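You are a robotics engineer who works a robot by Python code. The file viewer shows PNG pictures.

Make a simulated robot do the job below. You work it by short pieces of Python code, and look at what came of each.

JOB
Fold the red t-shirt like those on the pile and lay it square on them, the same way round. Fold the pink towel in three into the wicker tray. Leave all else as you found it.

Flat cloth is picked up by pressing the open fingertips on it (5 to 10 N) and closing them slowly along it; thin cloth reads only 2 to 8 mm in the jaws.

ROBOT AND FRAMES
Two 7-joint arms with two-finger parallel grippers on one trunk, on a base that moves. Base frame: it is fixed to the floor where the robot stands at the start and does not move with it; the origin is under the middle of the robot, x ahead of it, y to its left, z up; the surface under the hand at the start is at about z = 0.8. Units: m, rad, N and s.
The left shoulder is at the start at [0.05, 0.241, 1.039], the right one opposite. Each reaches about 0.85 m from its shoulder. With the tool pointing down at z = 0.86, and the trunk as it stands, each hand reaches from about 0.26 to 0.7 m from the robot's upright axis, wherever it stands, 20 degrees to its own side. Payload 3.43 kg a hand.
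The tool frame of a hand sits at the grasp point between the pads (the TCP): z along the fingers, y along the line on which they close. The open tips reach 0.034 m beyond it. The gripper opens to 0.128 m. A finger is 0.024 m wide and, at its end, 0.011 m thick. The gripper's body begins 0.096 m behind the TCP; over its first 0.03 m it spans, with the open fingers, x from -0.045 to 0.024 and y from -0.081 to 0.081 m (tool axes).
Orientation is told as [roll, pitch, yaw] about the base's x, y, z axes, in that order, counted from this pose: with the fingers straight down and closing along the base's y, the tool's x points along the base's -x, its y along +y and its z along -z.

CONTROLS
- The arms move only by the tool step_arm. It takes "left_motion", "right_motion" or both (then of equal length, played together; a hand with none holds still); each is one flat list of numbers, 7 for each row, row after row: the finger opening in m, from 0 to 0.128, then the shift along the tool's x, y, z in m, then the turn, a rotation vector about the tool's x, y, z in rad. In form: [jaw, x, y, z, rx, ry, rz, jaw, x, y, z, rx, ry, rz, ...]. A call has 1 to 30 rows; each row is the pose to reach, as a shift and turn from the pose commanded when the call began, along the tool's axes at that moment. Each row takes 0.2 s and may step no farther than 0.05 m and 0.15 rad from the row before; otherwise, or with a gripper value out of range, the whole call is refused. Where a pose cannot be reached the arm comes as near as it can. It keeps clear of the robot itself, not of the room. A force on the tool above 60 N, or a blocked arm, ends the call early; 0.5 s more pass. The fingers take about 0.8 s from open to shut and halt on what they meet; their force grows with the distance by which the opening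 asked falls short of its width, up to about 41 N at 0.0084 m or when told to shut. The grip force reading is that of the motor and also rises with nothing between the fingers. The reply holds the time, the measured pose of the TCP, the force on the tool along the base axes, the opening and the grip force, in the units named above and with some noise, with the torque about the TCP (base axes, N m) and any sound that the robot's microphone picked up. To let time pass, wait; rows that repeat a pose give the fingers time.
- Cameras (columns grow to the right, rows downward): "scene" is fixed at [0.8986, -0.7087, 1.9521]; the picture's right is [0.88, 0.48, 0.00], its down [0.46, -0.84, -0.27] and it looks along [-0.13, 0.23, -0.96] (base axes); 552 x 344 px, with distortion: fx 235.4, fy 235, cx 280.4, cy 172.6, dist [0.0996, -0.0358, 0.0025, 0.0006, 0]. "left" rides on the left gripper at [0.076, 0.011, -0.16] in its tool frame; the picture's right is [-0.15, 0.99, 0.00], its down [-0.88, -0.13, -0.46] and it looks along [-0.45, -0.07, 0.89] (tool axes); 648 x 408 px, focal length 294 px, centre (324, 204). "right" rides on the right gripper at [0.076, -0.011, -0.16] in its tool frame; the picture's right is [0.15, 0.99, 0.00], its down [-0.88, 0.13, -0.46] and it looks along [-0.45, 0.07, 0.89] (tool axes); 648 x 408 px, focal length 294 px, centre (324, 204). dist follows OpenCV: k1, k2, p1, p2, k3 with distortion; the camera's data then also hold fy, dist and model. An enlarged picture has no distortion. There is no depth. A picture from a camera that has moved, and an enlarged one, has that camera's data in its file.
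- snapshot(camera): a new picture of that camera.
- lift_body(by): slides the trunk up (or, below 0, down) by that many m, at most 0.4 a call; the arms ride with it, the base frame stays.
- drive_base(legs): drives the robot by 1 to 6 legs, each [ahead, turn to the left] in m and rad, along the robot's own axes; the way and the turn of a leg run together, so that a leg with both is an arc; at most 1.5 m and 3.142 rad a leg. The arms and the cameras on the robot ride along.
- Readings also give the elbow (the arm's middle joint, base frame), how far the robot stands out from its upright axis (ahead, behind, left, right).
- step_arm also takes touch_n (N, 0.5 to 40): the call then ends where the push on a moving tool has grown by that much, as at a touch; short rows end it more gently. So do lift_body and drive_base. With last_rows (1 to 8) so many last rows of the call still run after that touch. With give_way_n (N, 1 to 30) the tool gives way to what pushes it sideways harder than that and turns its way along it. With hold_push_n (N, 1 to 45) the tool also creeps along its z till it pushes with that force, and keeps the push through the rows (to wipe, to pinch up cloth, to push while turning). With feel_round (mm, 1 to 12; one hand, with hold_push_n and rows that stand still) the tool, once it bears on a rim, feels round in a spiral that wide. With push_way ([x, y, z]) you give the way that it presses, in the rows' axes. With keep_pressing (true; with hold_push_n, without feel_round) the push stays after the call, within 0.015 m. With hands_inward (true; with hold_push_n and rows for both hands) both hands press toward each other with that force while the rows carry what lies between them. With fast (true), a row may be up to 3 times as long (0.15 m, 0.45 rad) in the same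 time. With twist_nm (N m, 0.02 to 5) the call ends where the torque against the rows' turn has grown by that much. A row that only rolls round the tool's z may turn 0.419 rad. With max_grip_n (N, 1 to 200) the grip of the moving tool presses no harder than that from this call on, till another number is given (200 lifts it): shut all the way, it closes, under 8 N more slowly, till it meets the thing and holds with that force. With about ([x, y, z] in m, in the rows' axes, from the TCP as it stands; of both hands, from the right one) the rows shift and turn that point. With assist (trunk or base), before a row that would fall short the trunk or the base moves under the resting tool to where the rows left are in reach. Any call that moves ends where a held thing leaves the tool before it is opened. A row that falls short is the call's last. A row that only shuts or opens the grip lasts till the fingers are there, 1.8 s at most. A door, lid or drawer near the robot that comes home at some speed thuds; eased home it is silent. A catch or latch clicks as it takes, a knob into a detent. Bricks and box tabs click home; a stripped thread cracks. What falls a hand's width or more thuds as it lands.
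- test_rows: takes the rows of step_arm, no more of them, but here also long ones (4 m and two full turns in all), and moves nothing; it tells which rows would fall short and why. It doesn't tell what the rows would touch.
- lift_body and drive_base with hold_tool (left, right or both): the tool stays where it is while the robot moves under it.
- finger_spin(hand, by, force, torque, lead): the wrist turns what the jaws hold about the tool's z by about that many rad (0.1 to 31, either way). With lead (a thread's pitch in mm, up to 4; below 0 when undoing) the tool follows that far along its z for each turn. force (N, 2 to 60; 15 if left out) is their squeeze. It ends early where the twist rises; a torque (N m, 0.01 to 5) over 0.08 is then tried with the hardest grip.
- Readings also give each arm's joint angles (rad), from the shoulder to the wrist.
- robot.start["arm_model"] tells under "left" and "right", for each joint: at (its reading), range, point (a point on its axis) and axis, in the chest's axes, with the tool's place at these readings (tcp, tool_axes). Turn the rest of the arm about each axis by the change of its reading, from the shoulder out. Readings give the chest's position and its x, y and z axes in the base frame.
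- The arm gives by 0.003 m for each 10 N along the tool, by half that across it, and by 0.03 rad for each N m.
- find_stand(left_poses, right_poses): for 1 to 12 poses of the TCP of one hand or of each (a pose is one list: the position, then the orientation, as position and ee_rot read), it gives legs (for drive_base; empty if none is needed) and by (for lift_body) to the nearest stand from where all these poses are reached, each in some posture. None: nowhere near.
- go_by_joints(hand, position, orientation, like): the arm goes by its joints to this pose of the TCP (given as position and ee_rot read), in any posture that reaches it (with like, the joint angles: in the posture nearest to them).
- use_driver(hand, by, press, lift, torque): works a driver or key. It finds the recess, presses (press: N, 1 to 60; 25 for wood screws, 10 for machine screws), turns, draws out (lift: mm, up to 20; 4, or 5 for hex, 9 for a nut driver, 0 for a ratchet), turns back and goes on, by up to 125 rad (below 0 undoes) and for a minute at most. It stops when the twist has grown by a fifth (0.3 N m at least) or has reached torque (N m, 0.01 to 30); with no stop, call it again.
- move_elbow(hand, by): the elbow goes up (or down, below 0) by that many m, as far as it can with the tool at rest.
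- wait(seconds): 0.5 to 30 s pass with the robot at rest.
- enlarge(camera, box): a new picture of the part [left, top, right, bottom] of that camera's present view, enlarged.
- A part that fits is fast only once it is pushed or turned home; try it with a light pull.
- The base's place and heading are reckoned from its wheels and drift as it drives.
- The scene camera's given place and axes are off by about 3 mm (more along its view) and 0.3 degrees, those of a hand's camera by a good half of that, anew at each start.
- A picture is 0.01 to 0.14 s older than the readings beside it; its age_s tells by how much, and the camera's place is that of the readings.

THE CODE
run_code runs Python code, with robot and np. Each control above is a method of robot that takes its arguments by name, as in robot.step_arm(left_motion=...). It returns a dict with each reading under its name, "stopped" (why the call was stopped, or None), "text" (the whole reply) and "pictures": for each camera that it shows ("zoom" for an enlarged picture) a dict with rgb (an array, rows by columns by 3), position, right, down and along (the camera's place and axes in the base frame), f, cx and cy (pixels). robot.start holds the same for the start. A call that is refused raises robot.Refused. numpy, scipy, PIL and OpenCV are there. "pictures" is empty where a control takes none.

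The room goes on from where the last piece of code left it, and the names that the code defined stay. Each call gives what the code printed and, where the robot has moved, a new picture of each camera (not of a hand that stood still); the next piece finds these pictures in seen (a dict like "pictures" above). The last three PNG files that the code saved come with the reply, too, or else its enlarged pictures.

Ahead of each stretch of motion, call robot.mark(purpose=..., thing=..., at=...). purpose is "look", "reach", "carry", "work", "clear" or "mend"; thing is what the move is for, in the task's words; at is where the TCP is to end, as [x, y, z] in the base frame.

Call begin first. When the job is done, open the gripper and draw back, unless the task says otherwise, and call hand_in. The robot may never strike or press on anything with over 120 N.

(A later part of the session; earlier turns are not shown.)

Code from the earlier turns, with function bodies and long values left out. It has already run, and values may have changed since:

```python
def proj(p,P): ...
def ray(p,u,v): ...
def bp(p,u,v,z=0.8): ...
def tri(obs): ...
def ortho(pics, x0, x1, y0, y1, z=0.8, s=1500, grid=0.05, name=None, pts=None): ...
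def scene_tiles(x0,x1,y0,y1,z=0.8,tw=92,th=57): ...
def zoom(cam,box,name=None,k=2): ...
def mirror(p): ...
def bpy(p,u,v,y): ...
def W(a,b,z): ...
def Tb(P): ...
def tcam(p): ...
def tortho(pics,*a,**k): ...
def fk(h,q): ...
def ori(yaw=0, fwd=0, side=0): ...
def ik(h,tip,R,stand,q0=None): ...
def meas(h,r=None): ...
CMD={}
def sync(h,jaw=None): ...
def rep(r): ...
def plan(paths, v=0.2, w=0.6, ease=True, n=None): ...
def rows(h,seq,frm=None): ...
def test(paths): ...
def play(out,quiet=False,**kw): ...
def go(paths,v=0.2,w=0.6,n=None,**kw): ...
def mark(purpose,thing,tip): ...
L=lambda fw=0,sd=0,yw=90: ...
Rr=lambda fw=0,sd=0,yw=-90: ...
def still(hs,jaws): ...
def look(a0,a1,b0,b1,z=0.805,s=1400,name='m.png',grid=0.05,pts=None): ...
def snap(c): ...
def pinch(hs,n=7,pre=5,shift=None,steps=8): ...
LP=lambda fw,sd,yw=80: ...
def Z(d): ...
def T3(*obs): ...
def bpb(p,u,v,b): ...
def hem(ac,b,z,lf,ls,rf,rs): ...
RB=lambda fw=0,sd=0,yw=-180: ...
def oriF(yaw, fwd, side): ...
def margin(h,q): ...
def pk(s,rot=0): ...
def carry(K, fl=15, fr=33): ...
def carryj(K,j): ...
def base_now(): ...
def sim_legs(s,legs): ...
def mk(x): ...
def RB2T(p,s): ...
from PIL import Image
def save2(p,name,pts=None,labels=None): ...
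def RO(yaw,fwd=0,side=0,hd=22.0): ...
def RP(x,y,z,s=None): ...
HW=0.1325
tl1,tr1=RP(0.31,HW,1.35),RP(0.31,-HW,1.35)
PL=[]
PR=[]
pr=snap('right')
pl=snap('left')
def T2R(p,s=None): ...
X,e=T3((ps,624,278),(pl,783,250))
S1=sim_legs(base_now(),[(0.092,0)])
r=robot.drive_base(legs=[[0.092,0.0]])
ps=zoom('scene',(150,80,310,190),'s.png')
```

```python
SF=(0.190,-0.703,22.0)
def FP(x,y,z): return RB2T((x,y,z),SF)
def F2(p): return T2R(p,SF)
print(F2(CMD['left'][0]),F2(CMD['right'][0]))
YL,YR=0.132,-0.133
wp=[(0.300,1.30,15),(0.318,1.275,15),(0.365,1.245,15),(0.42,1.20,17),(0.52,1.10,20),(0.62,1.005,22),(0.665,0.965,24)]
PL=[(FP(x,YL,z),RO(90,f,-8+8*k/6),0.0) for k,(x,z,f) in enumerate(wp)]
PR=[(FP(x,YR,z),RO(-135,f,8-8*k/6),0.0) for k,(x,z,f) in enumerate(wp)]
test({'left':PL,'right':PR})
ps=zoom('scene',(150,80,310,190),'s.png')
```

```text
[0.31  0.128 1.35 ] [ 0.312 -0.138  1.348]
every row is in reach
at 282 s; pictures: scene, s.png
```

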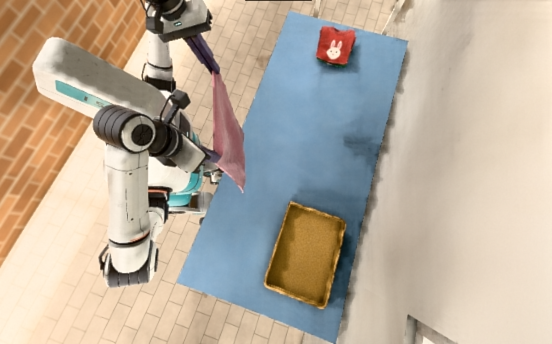

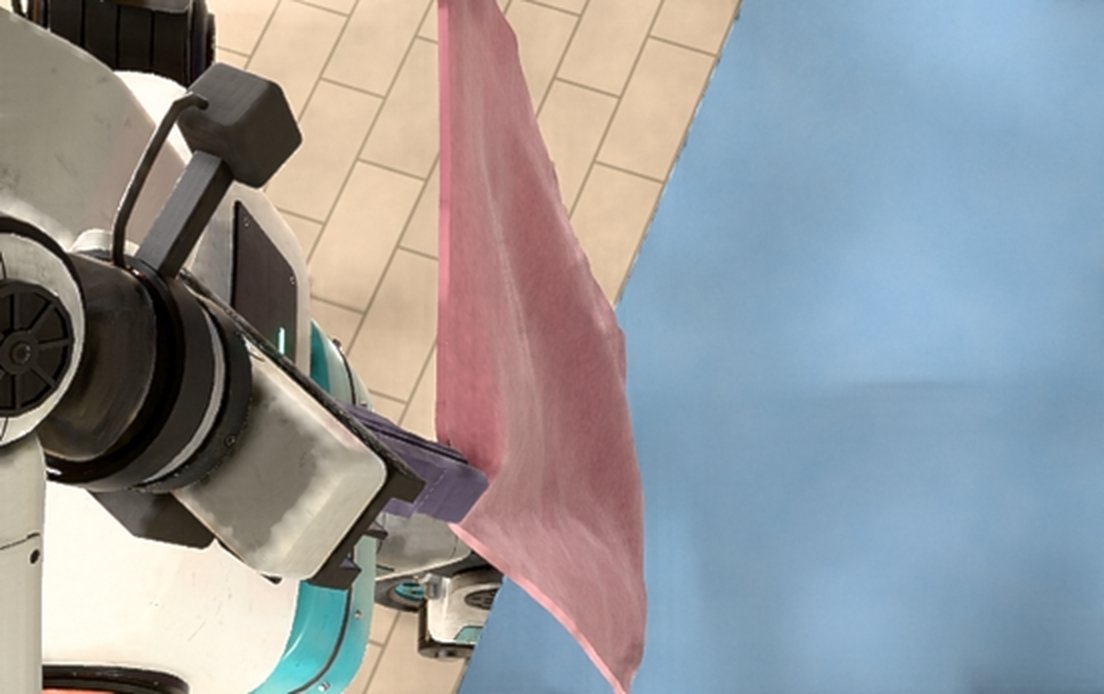

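```python
ps=zoom('scene',(170,90,310,200),'s.png')
pl=zoom('left',(250,0,500,200),'l.png')
```

```text
at 284 s; pictures: s.png, l.png
```

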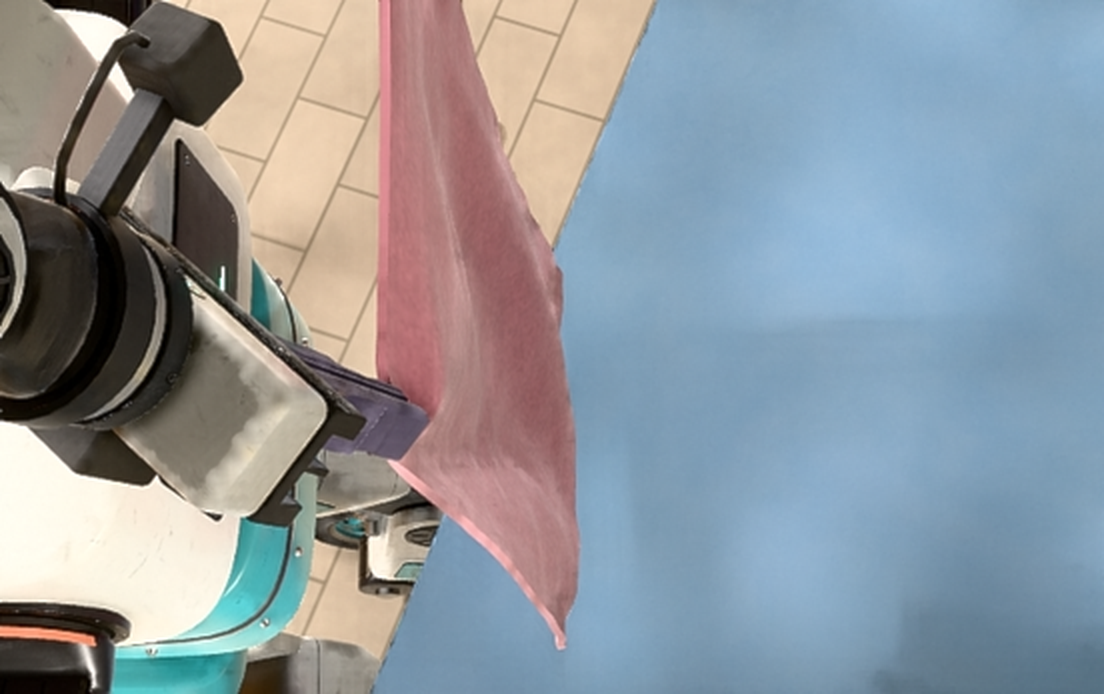

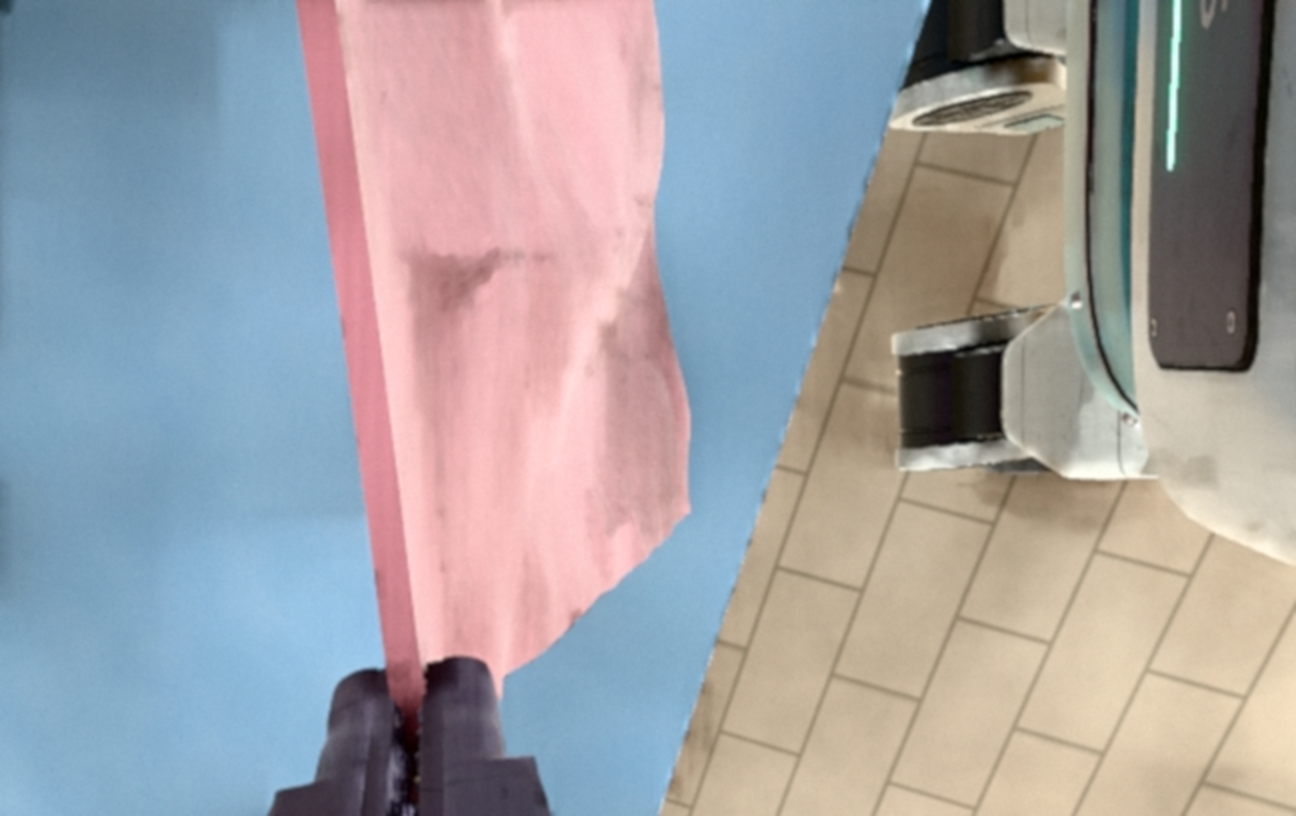

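```python
wp=[(0.308,1.305,15),(0.322,1.277,15),(0.368,1.245,15),(0.425,1.20,17),(0.525,1.10,20),(0.625,1.005,22),(0.668,0.965,24)]
PL=[(FP(x,YL,z),RO(90,f,-8+8*k/6),0.0) for k,(x,z,f) in enumerate(wp)]
PR=[(FP(x,YR,z),RO(-135,f,8-8*k/6),0.0) for k,(x,z,f) in enumerate(wp)]
mark('work','pink towel',PL[-1][0])
r=go({'left':PL,'right':PR},v=0.13)
pr=snap('right'); Image.fromarray(pr['rgb']).resize((1296,816)).save('r.png')
pl=snap('left'); Image.fromarray(pl['rgb']).resize((1296,816)).save('l.png')
pics=look(0.35,0.95,-0.85,-0.25,name='m.png')
```

```text
t 289.2 stopped: None
  left tip [ 0.761 -0.33   0.965] z [ 0.378  0.15  -0.913] F [-0.2 -2.5  0.1] jaw 0.0027 grip 41.3 q [ 1.93  0.35 -1.98  1.22 -1.47  1.14 -0.72]
  right tip [ 0.86  -0.576  0.965] z [ 0.379  0.151 -0.913] F [-1.1  0.8  0. ] jaw 0.0027 grip 40.6 q [ 1.93  0.34 -1.99  1.22 -1.48  1.14  0.1 ]
  base [0.3119, -0.6582, 0.57] chest z 1.1484
at 293 s; pictures: scene, right, left, r.png, l.png, m.png
```

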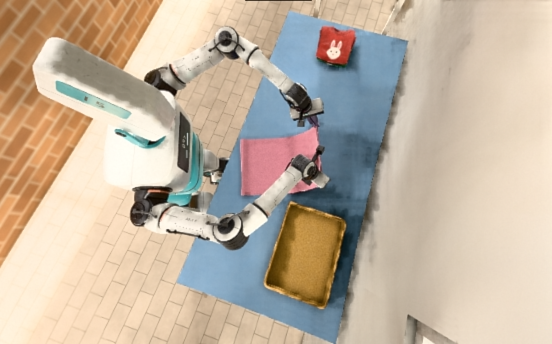

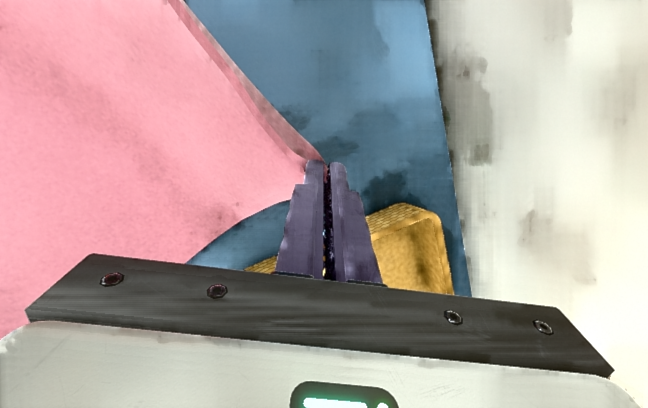

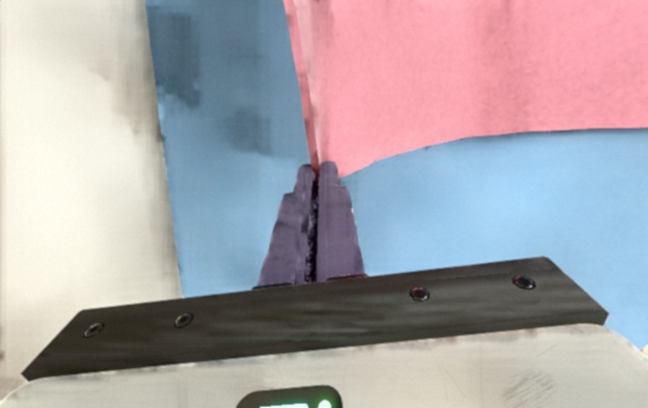

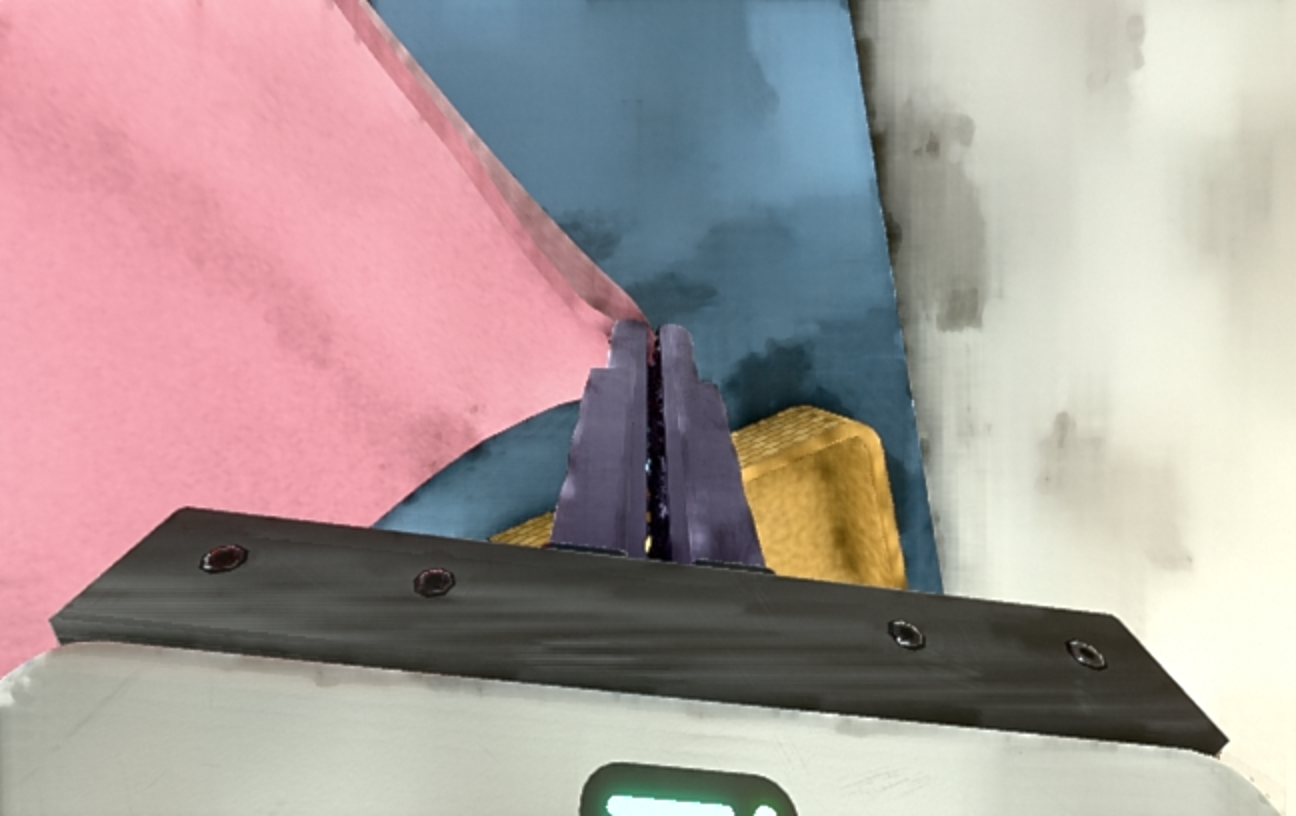

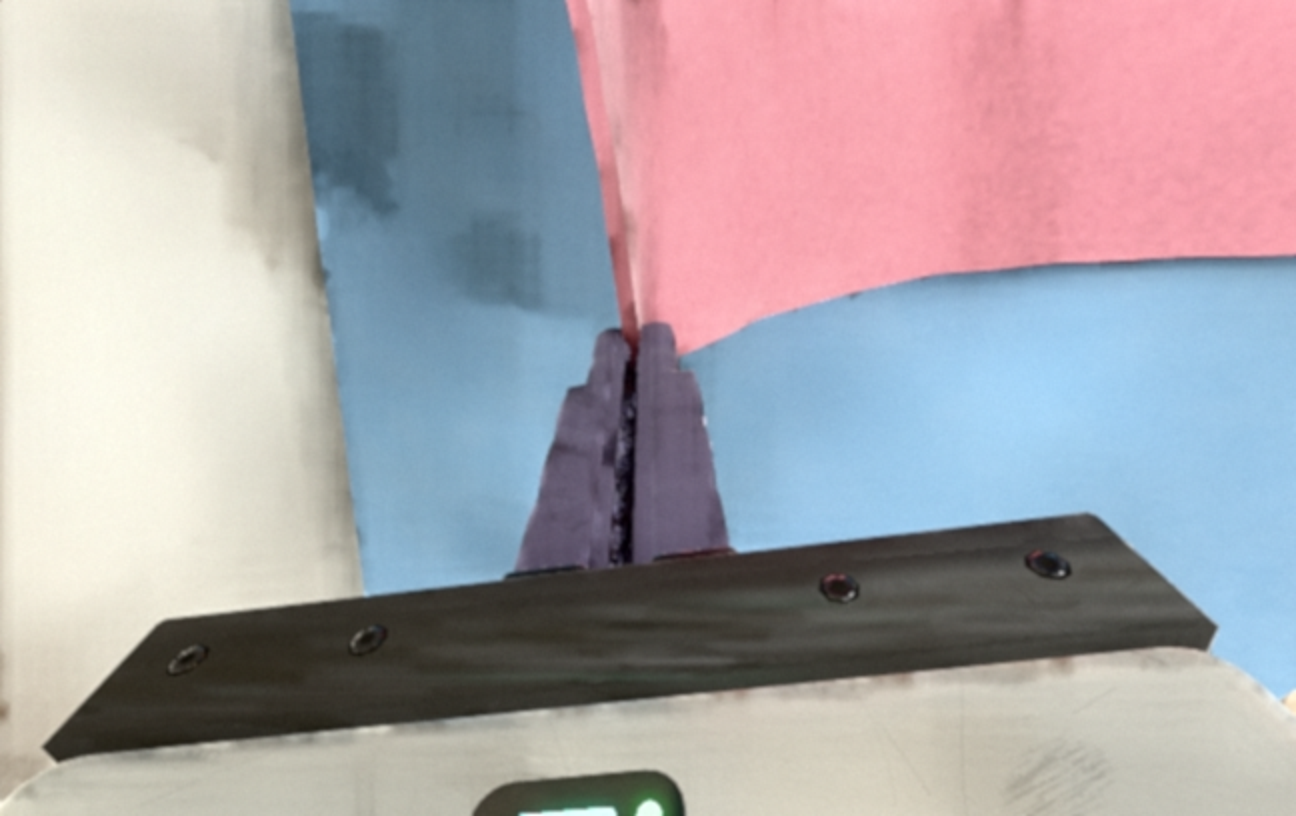

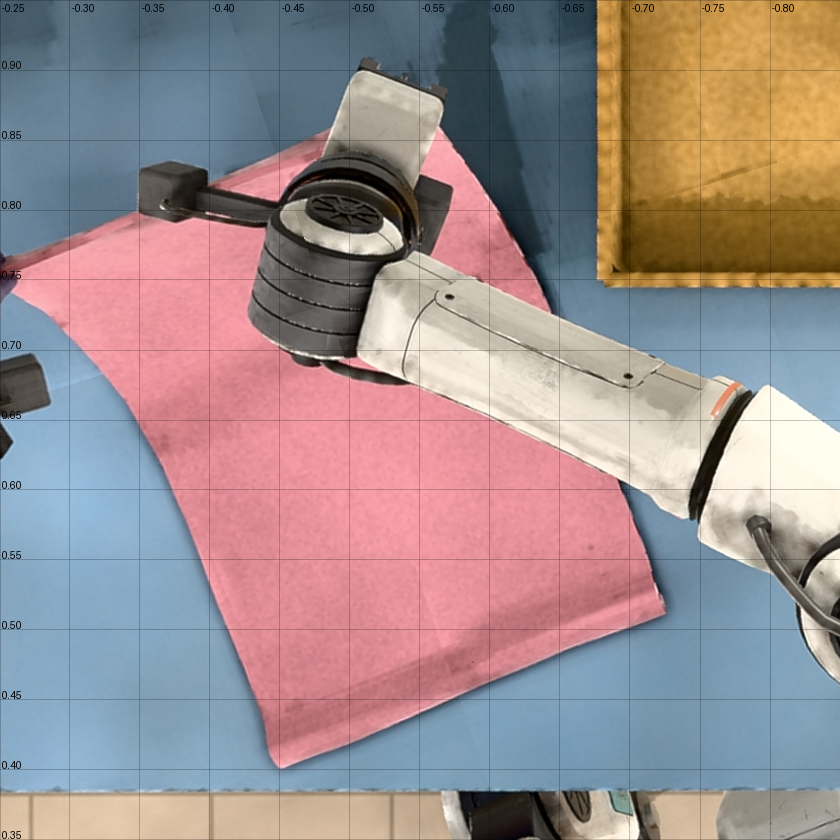

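```python
sc=snap('scene')
for nm,p in (('s.png',(0.41,-0.455,0.805)),('s2.png',(0.52,-0.72,0.805))):
    u,v=proj(sc,np.array([W(*p)]))[0]; zoom('scene',(int(u-24),int(v-15),int(u+24),int(v+15)),nm)
pl=zoom('left',(448,40,648,166),'l.png')
```

```text
at 298 s; pictures: s.png, s2.png, l.png
```

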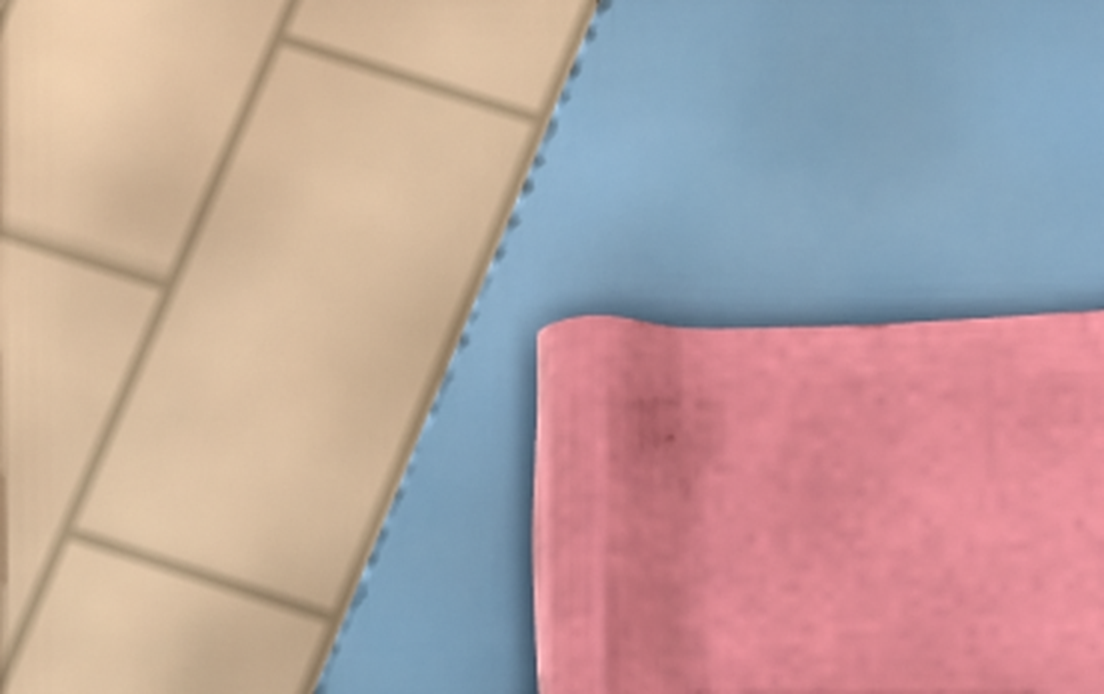

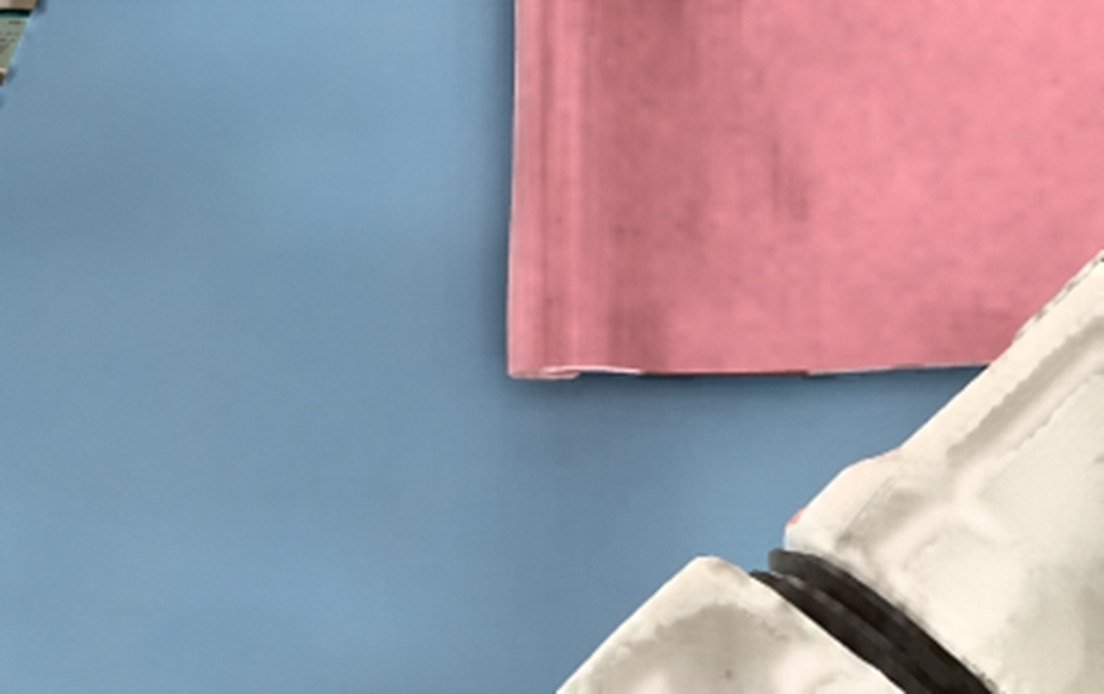

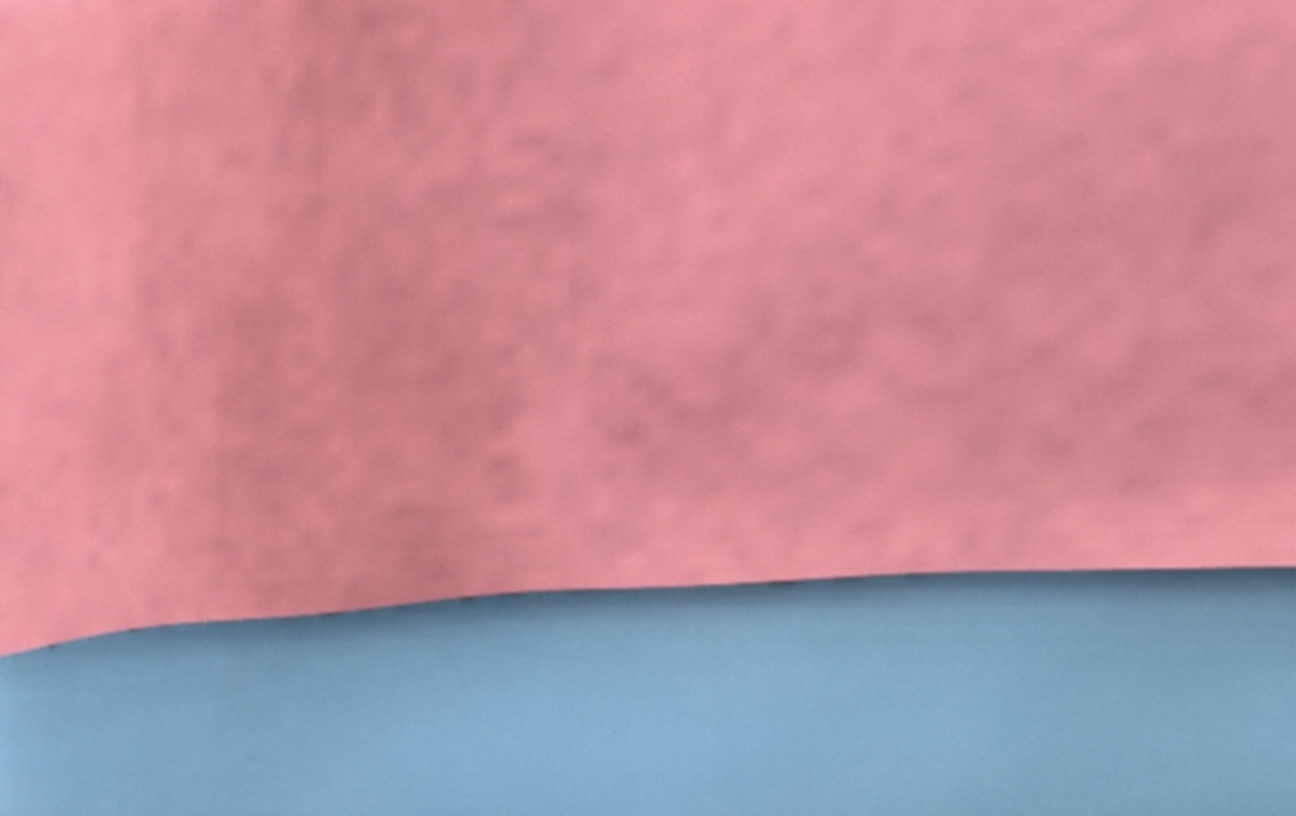

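```python
P={'left':[(FP(0.722,YL,0.962),RO(90,33,0),0.0)],'right':[(FP(0.722,YR,0.962),RO(-135,33,0),0.0)]}
test(P)
mark('mend','pink towel',P['left'][0][0])
r=go(P,v=0.06)
sc=snap('scene')
for nm,p in (('s.png',(0.43,-0.45,0.805)),('s2.png',(0.54,-0.71,0.805))):
    u,v=proj(sc,np.array([W(*p)]))[0]; zoom('scene',(int(u-24),int(v-15),int(u+24),int(v+15)),nm)
pics=look(0.35,0.95,-0.85,-0.25,name='m.png')
```

```text
every row is in reach
t 303.6 stopped: None
  left tip [ 0.811 -0.311  0.962] z [ 0.507  0.205 -0.838] F [-1.3 -2.1  1.3] jaw 0.0027 grip 41.4 q [ 1.88  0.31 -2.01  1.13 -1.6   0.99 -0.69]
  right tip [ 0.91  -0.556  0.961] z [ 0.501  0.205 -0.841] F [-2.9  0.  -1.2] jaw 0.0027 grip 40.6 q [ 1.88  0.29 -2.01  1.12 -1.6   1.    0.11]
  base [0.3119, -0.6582, 0.57] chest z 1.1484
at 304 s; pictures: scene, right, left, s.png, s2.png, m.png
```

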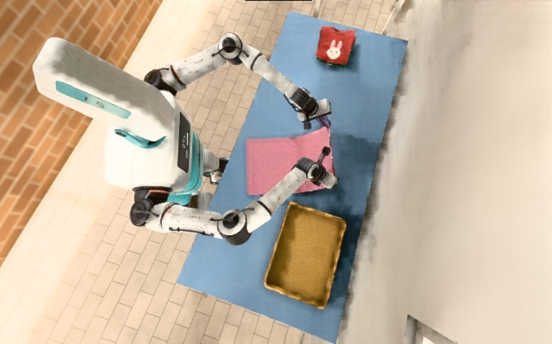

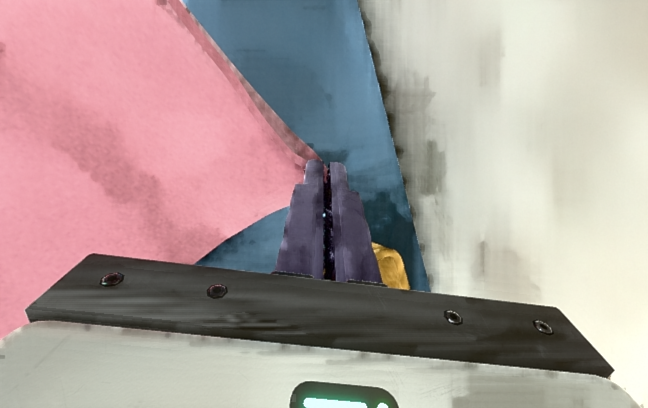

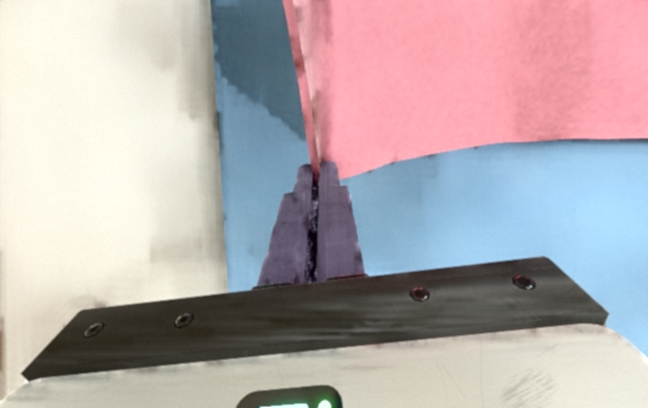

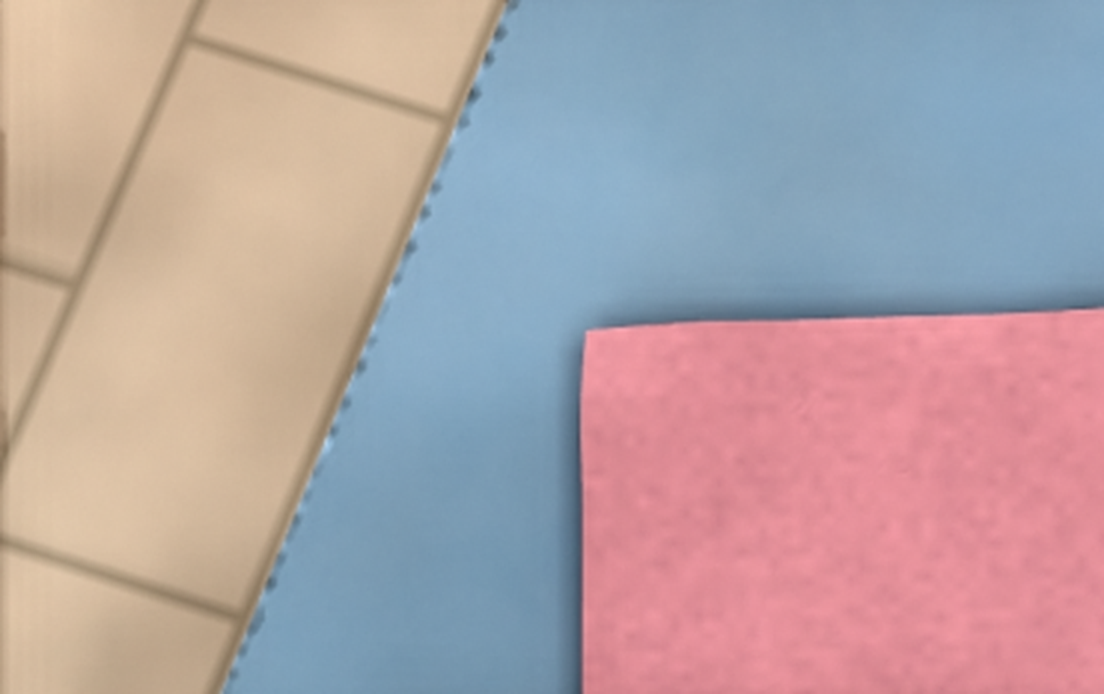

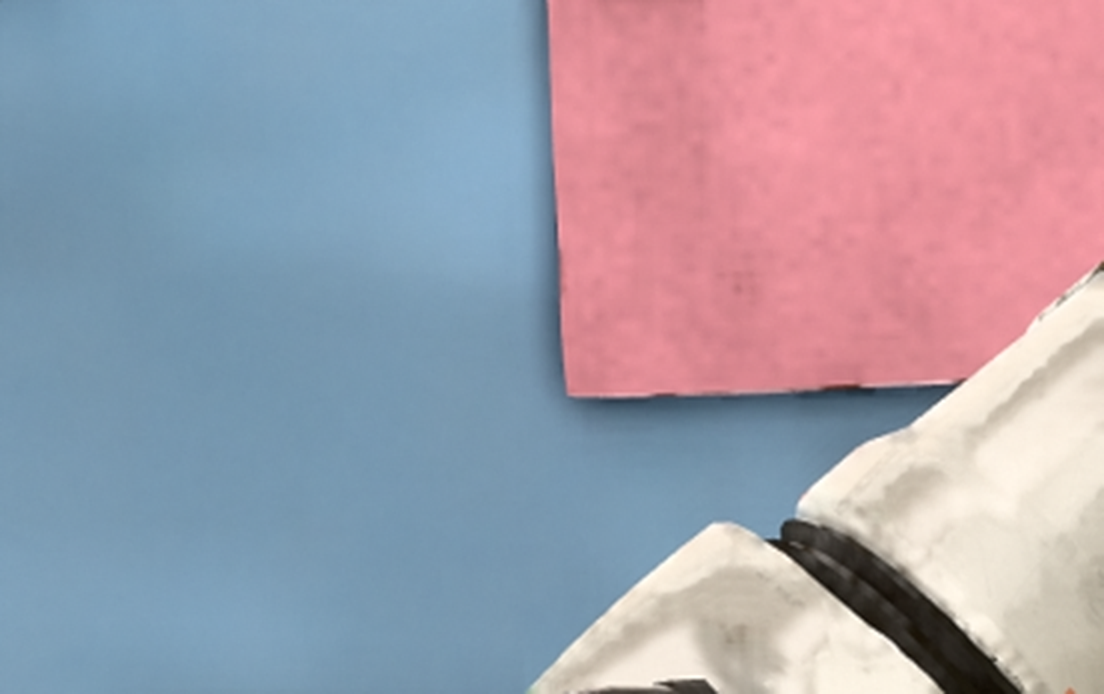

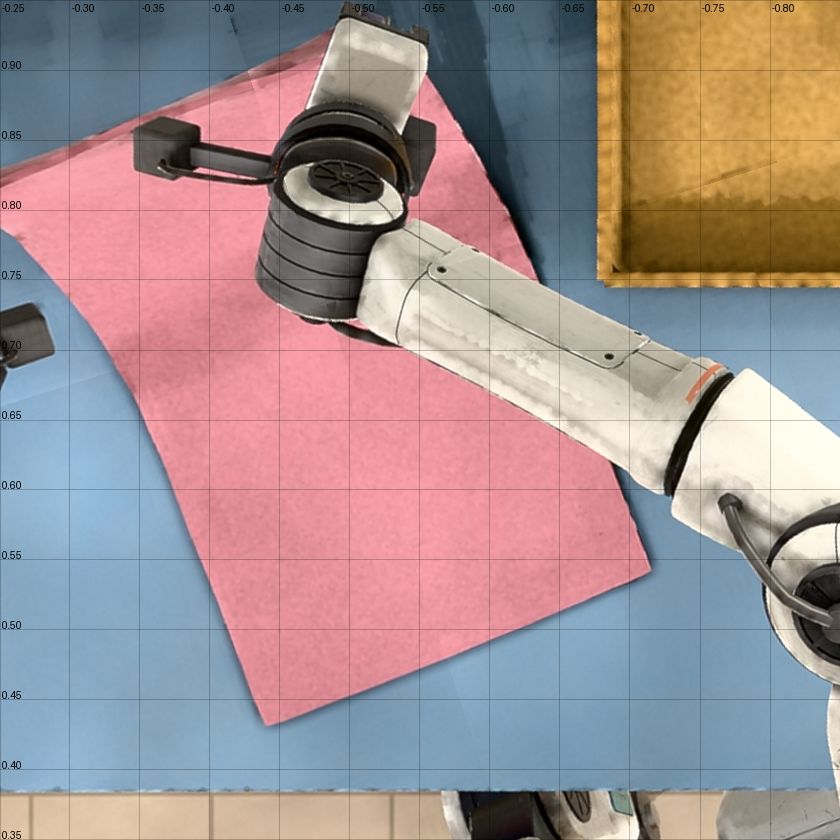

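```python
wp=[(0.675,0.951,34,24),(0.615,0.900,38,14),(0.565,0.855,42,6),(0.540,0.834,45,2),(0.524,0.823,45,0)]
PL=[(FP(x,0.134,z),RO(90,fl,0),0.0) for x,z,fl,fr in wp]
PR=[(FP(x,-0.131,z-0.001*k),RO(-135,fr,0),0.0) for k,(x,z,fl,fr) in enumerate(wp)]
test({'left':PL,'right':PR})
mark('work','pink towel',PL[-1][0])
r=go({'left':PL,'right':PR},v=0.11)
def fmap(x0=0.25,x1=0.75,y0=-0.25,y1=0.25,z=0.81,name='m.png',s=2000,pics=None):
    c=np.array([FP(x,y,z) for x in(x0,x1) for y in(y0,y1)])
    if pics is None: pics=look(c[:,0].min(),c[:,0].max(),c[:,1].min(),c[:,1].max(),z=z,s=300,name=name)
    out=[]
    for p in pics:
        q=dict(tcam(p)); q['position']=F2(q['position'])
        for k in('right','down','along'): q[k]=Z(-SF[2])@q[k]
        out.append(q)
    ortho(out,x0,x1,y0,y1,z=z,s=s,name=name,grid=0.05); return pics
pr=snap('right'); Image.fromarray(pr['rgb']).resize((1296,816)).save('r.png')
pl=snap('left'); Image.fromarray(pl['rgb']).resize((1296,816)).save('l.png')
pics=fmap()
```

```text
every row is in reach
t 307.3 stopped: None
  left tip [ 0.626 -0.383  0.823] z [ 0.653  0.264 -0.71 ] F [ 0.6 -2.2  1.5] jaw 0.0027 grip 41.3 q [ 1.75  0.53 -2.26  2.13 -2.64  1.18  0.46]
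  right tip [ 0.725 -0.628  0.819] z [-0.003 -0.001 -1.   ] F [0.  1.9 0.5] jaw 0.0027 grip 40.9 q [ 1.74  0.39 -2.03  1.41 -1.34  1.22  0.16]
  base [0.3119, -0.6581, 0.57] chest z 1.1484
at 307 s; pictures: scene, right, left, r.png, l.png, m.png
```

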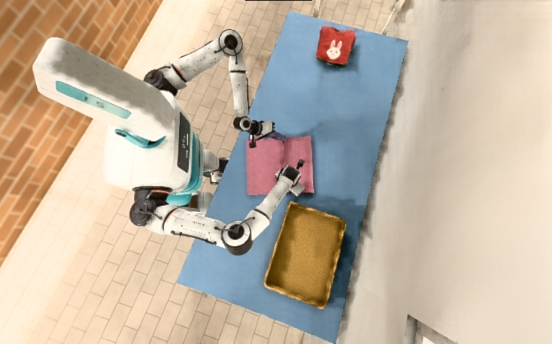

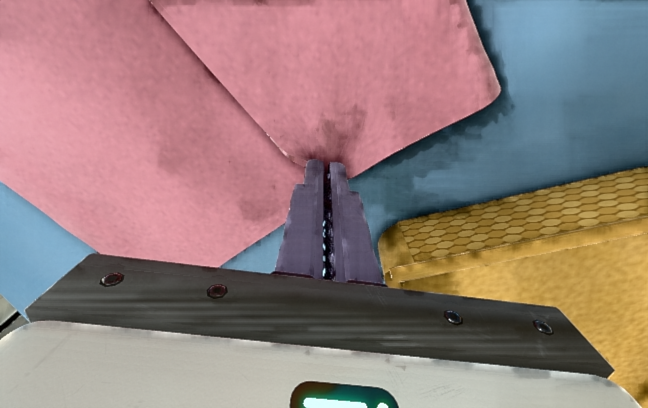

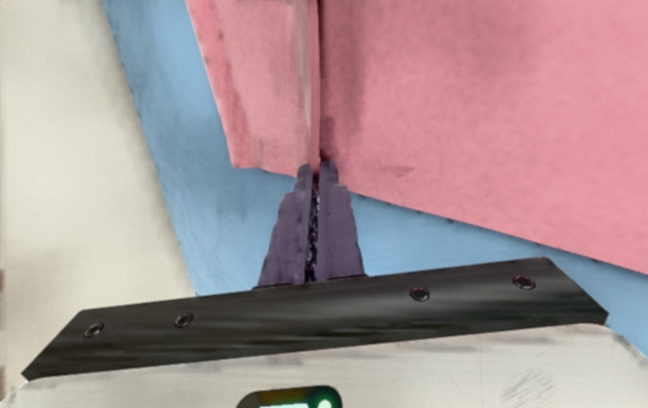

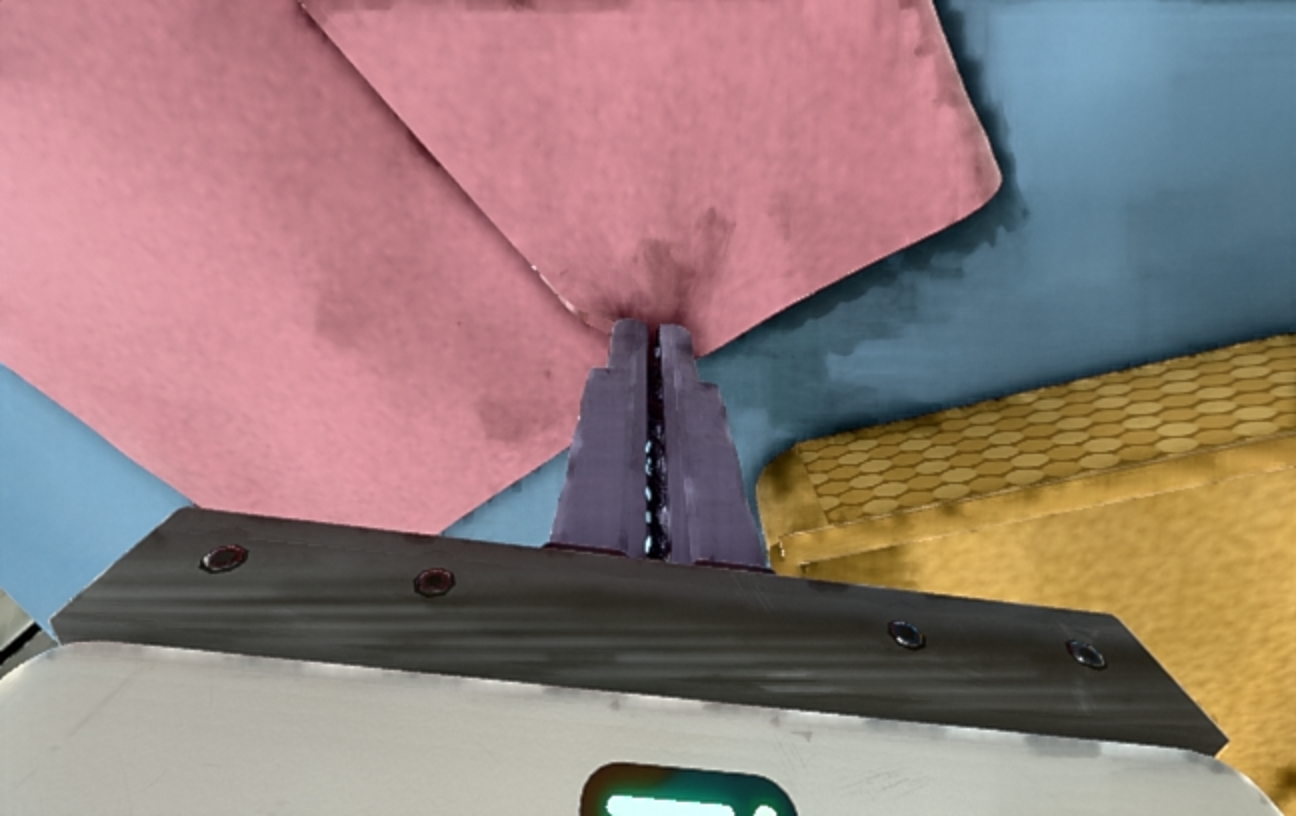

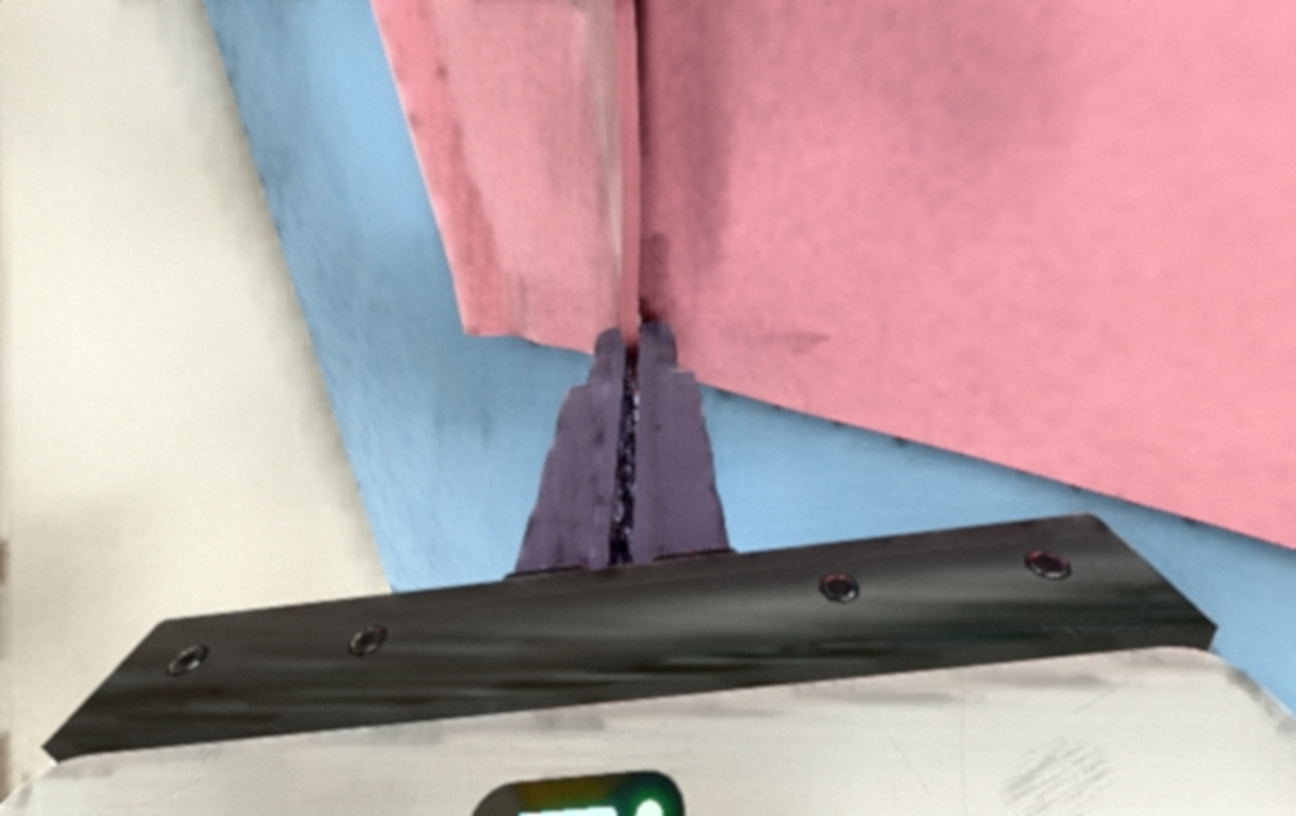

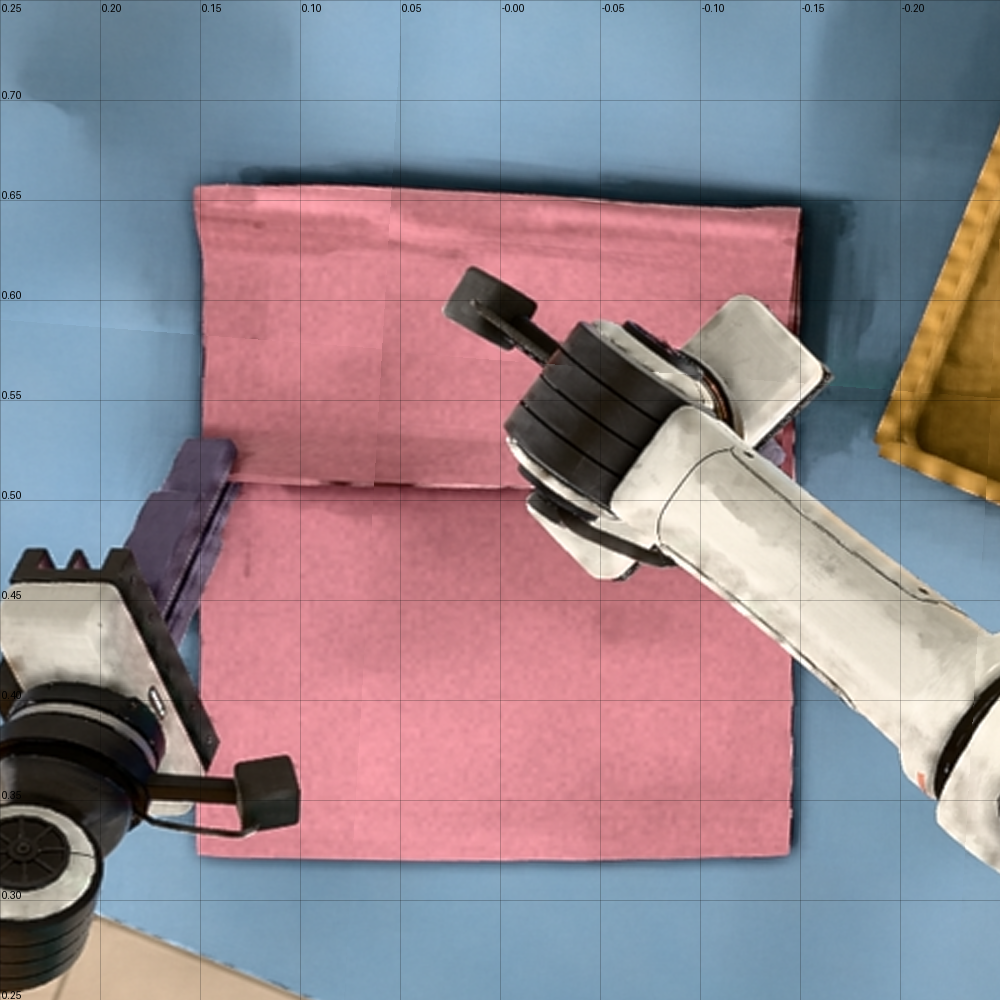

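```python
for q in [(305,5),(430,155),(535,268),(580,315),(612,332),(697,357),(850,275),(990,205),(1001,178),(935,5)]:
    print(q,F2(Tb(bp(pr,q[0]/2,q[1]/2,0.816))).round(3))
for q in [(565,452),(445,532)]:
    print('bottom layer',q,F2(Tb(bp(pr,q[0]/2,q[1]/2,0.805))).round(3))
for q in [(805,440),(1000,395),(1290,335)]: print('tray foot',Tb(bp(pr,q[0]/2,q[1]/2,0.801)).round(3))
for q in [(830,528),(1000,490),(1290,435)]: print('tray rim',[Tb(bp(pr,q[0]/2,q[1]/2,z)).round(3) for z in (0.84,0.85,0.86,0.87)])
sc=pics[0]
u,v=proj(sc,np.array([W(0.9,-0.678,0.81)]))[0]
print([Tb(bp(sc,u,v,z)).round(3) for z in (0.84,0.85,0.86,0.87)])
```

```text
(305, 5) [0.509 0.008 0.816]
(430, 155) [ 0.509 -0.04   0.816]
(535, 268) [ 0.511 -0.085  0.816]
(580, 315) [ 0.513 -0.107  0.816]
(612, 332) [ 0.518 -0.119  0.816]
(697, 357) [ 0.537 -0.144  0.816]
(850, 275) [ 0.595 -0.15   0.816]
(990, 205) [ 0.641 -0.157  0.816]
(1001, 178) [ 0.647 -0.151  0.816]
(935, 5) [ 0.649 -0.097  0.816]
bottom layer (565, 452) [ 0.467 -0.151  0.805]
bottom layer (445, 532) [ 0.397 -0.151  0.805]
tray foot [ 0.777 -0.69   0.801]
tray foot [ 0.855 -0.689  0.801]
tray foot [ 0.961 -0.69   0.801]
tray rim [array([ 0.775, -0.704,  0.84 ]), array([ 0.773, -0.696,  0.85 ]), array([ 0.771, -0.687,  0.86 ]), array([ 0.77 , -0.678,  0.87 ])]
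tray rim [array([ 0.835, -0.703,  0.84 ]), array([ 0.83 , -0.694,  0.85 ]), array([ 0.825, -0.685,  0.86 ]), array([ 0.819, -0.677,  0.87 ])]
tray rim [array([ 0.929, -0.704,  0.84 ]), array([ 0.919, -0.695,  0.85 ]), array([ 0.908, -0.686,  0.86 ]), array([ 0.897, -0.678,  0.87 ])]
[array([ 0.896, -0.683,  0.84 ]), array([ 0.895, -0.684,  0.85 ]), array([ 0.894, -0.686,  0.86 ]), array([ 0.893, -0.687,  0.87 ])]
at 307 s; pictures: none, as the robot has not moved
```

```python
sc=snap('scene')
u,v=proj(sc,np.array([W(*FP(0.6,-0.13,0.81))]))[0]; zoom('scene',(int(u-28),int(v-18),int(u+28),int(v+18)),'s.png')
zoom('right',(290,40,530,190),'r.png')
zoom('left',(170,60,370,186),'l.png');
```

```text
at 307 s; pictures: s.png, r.png, l.png
```

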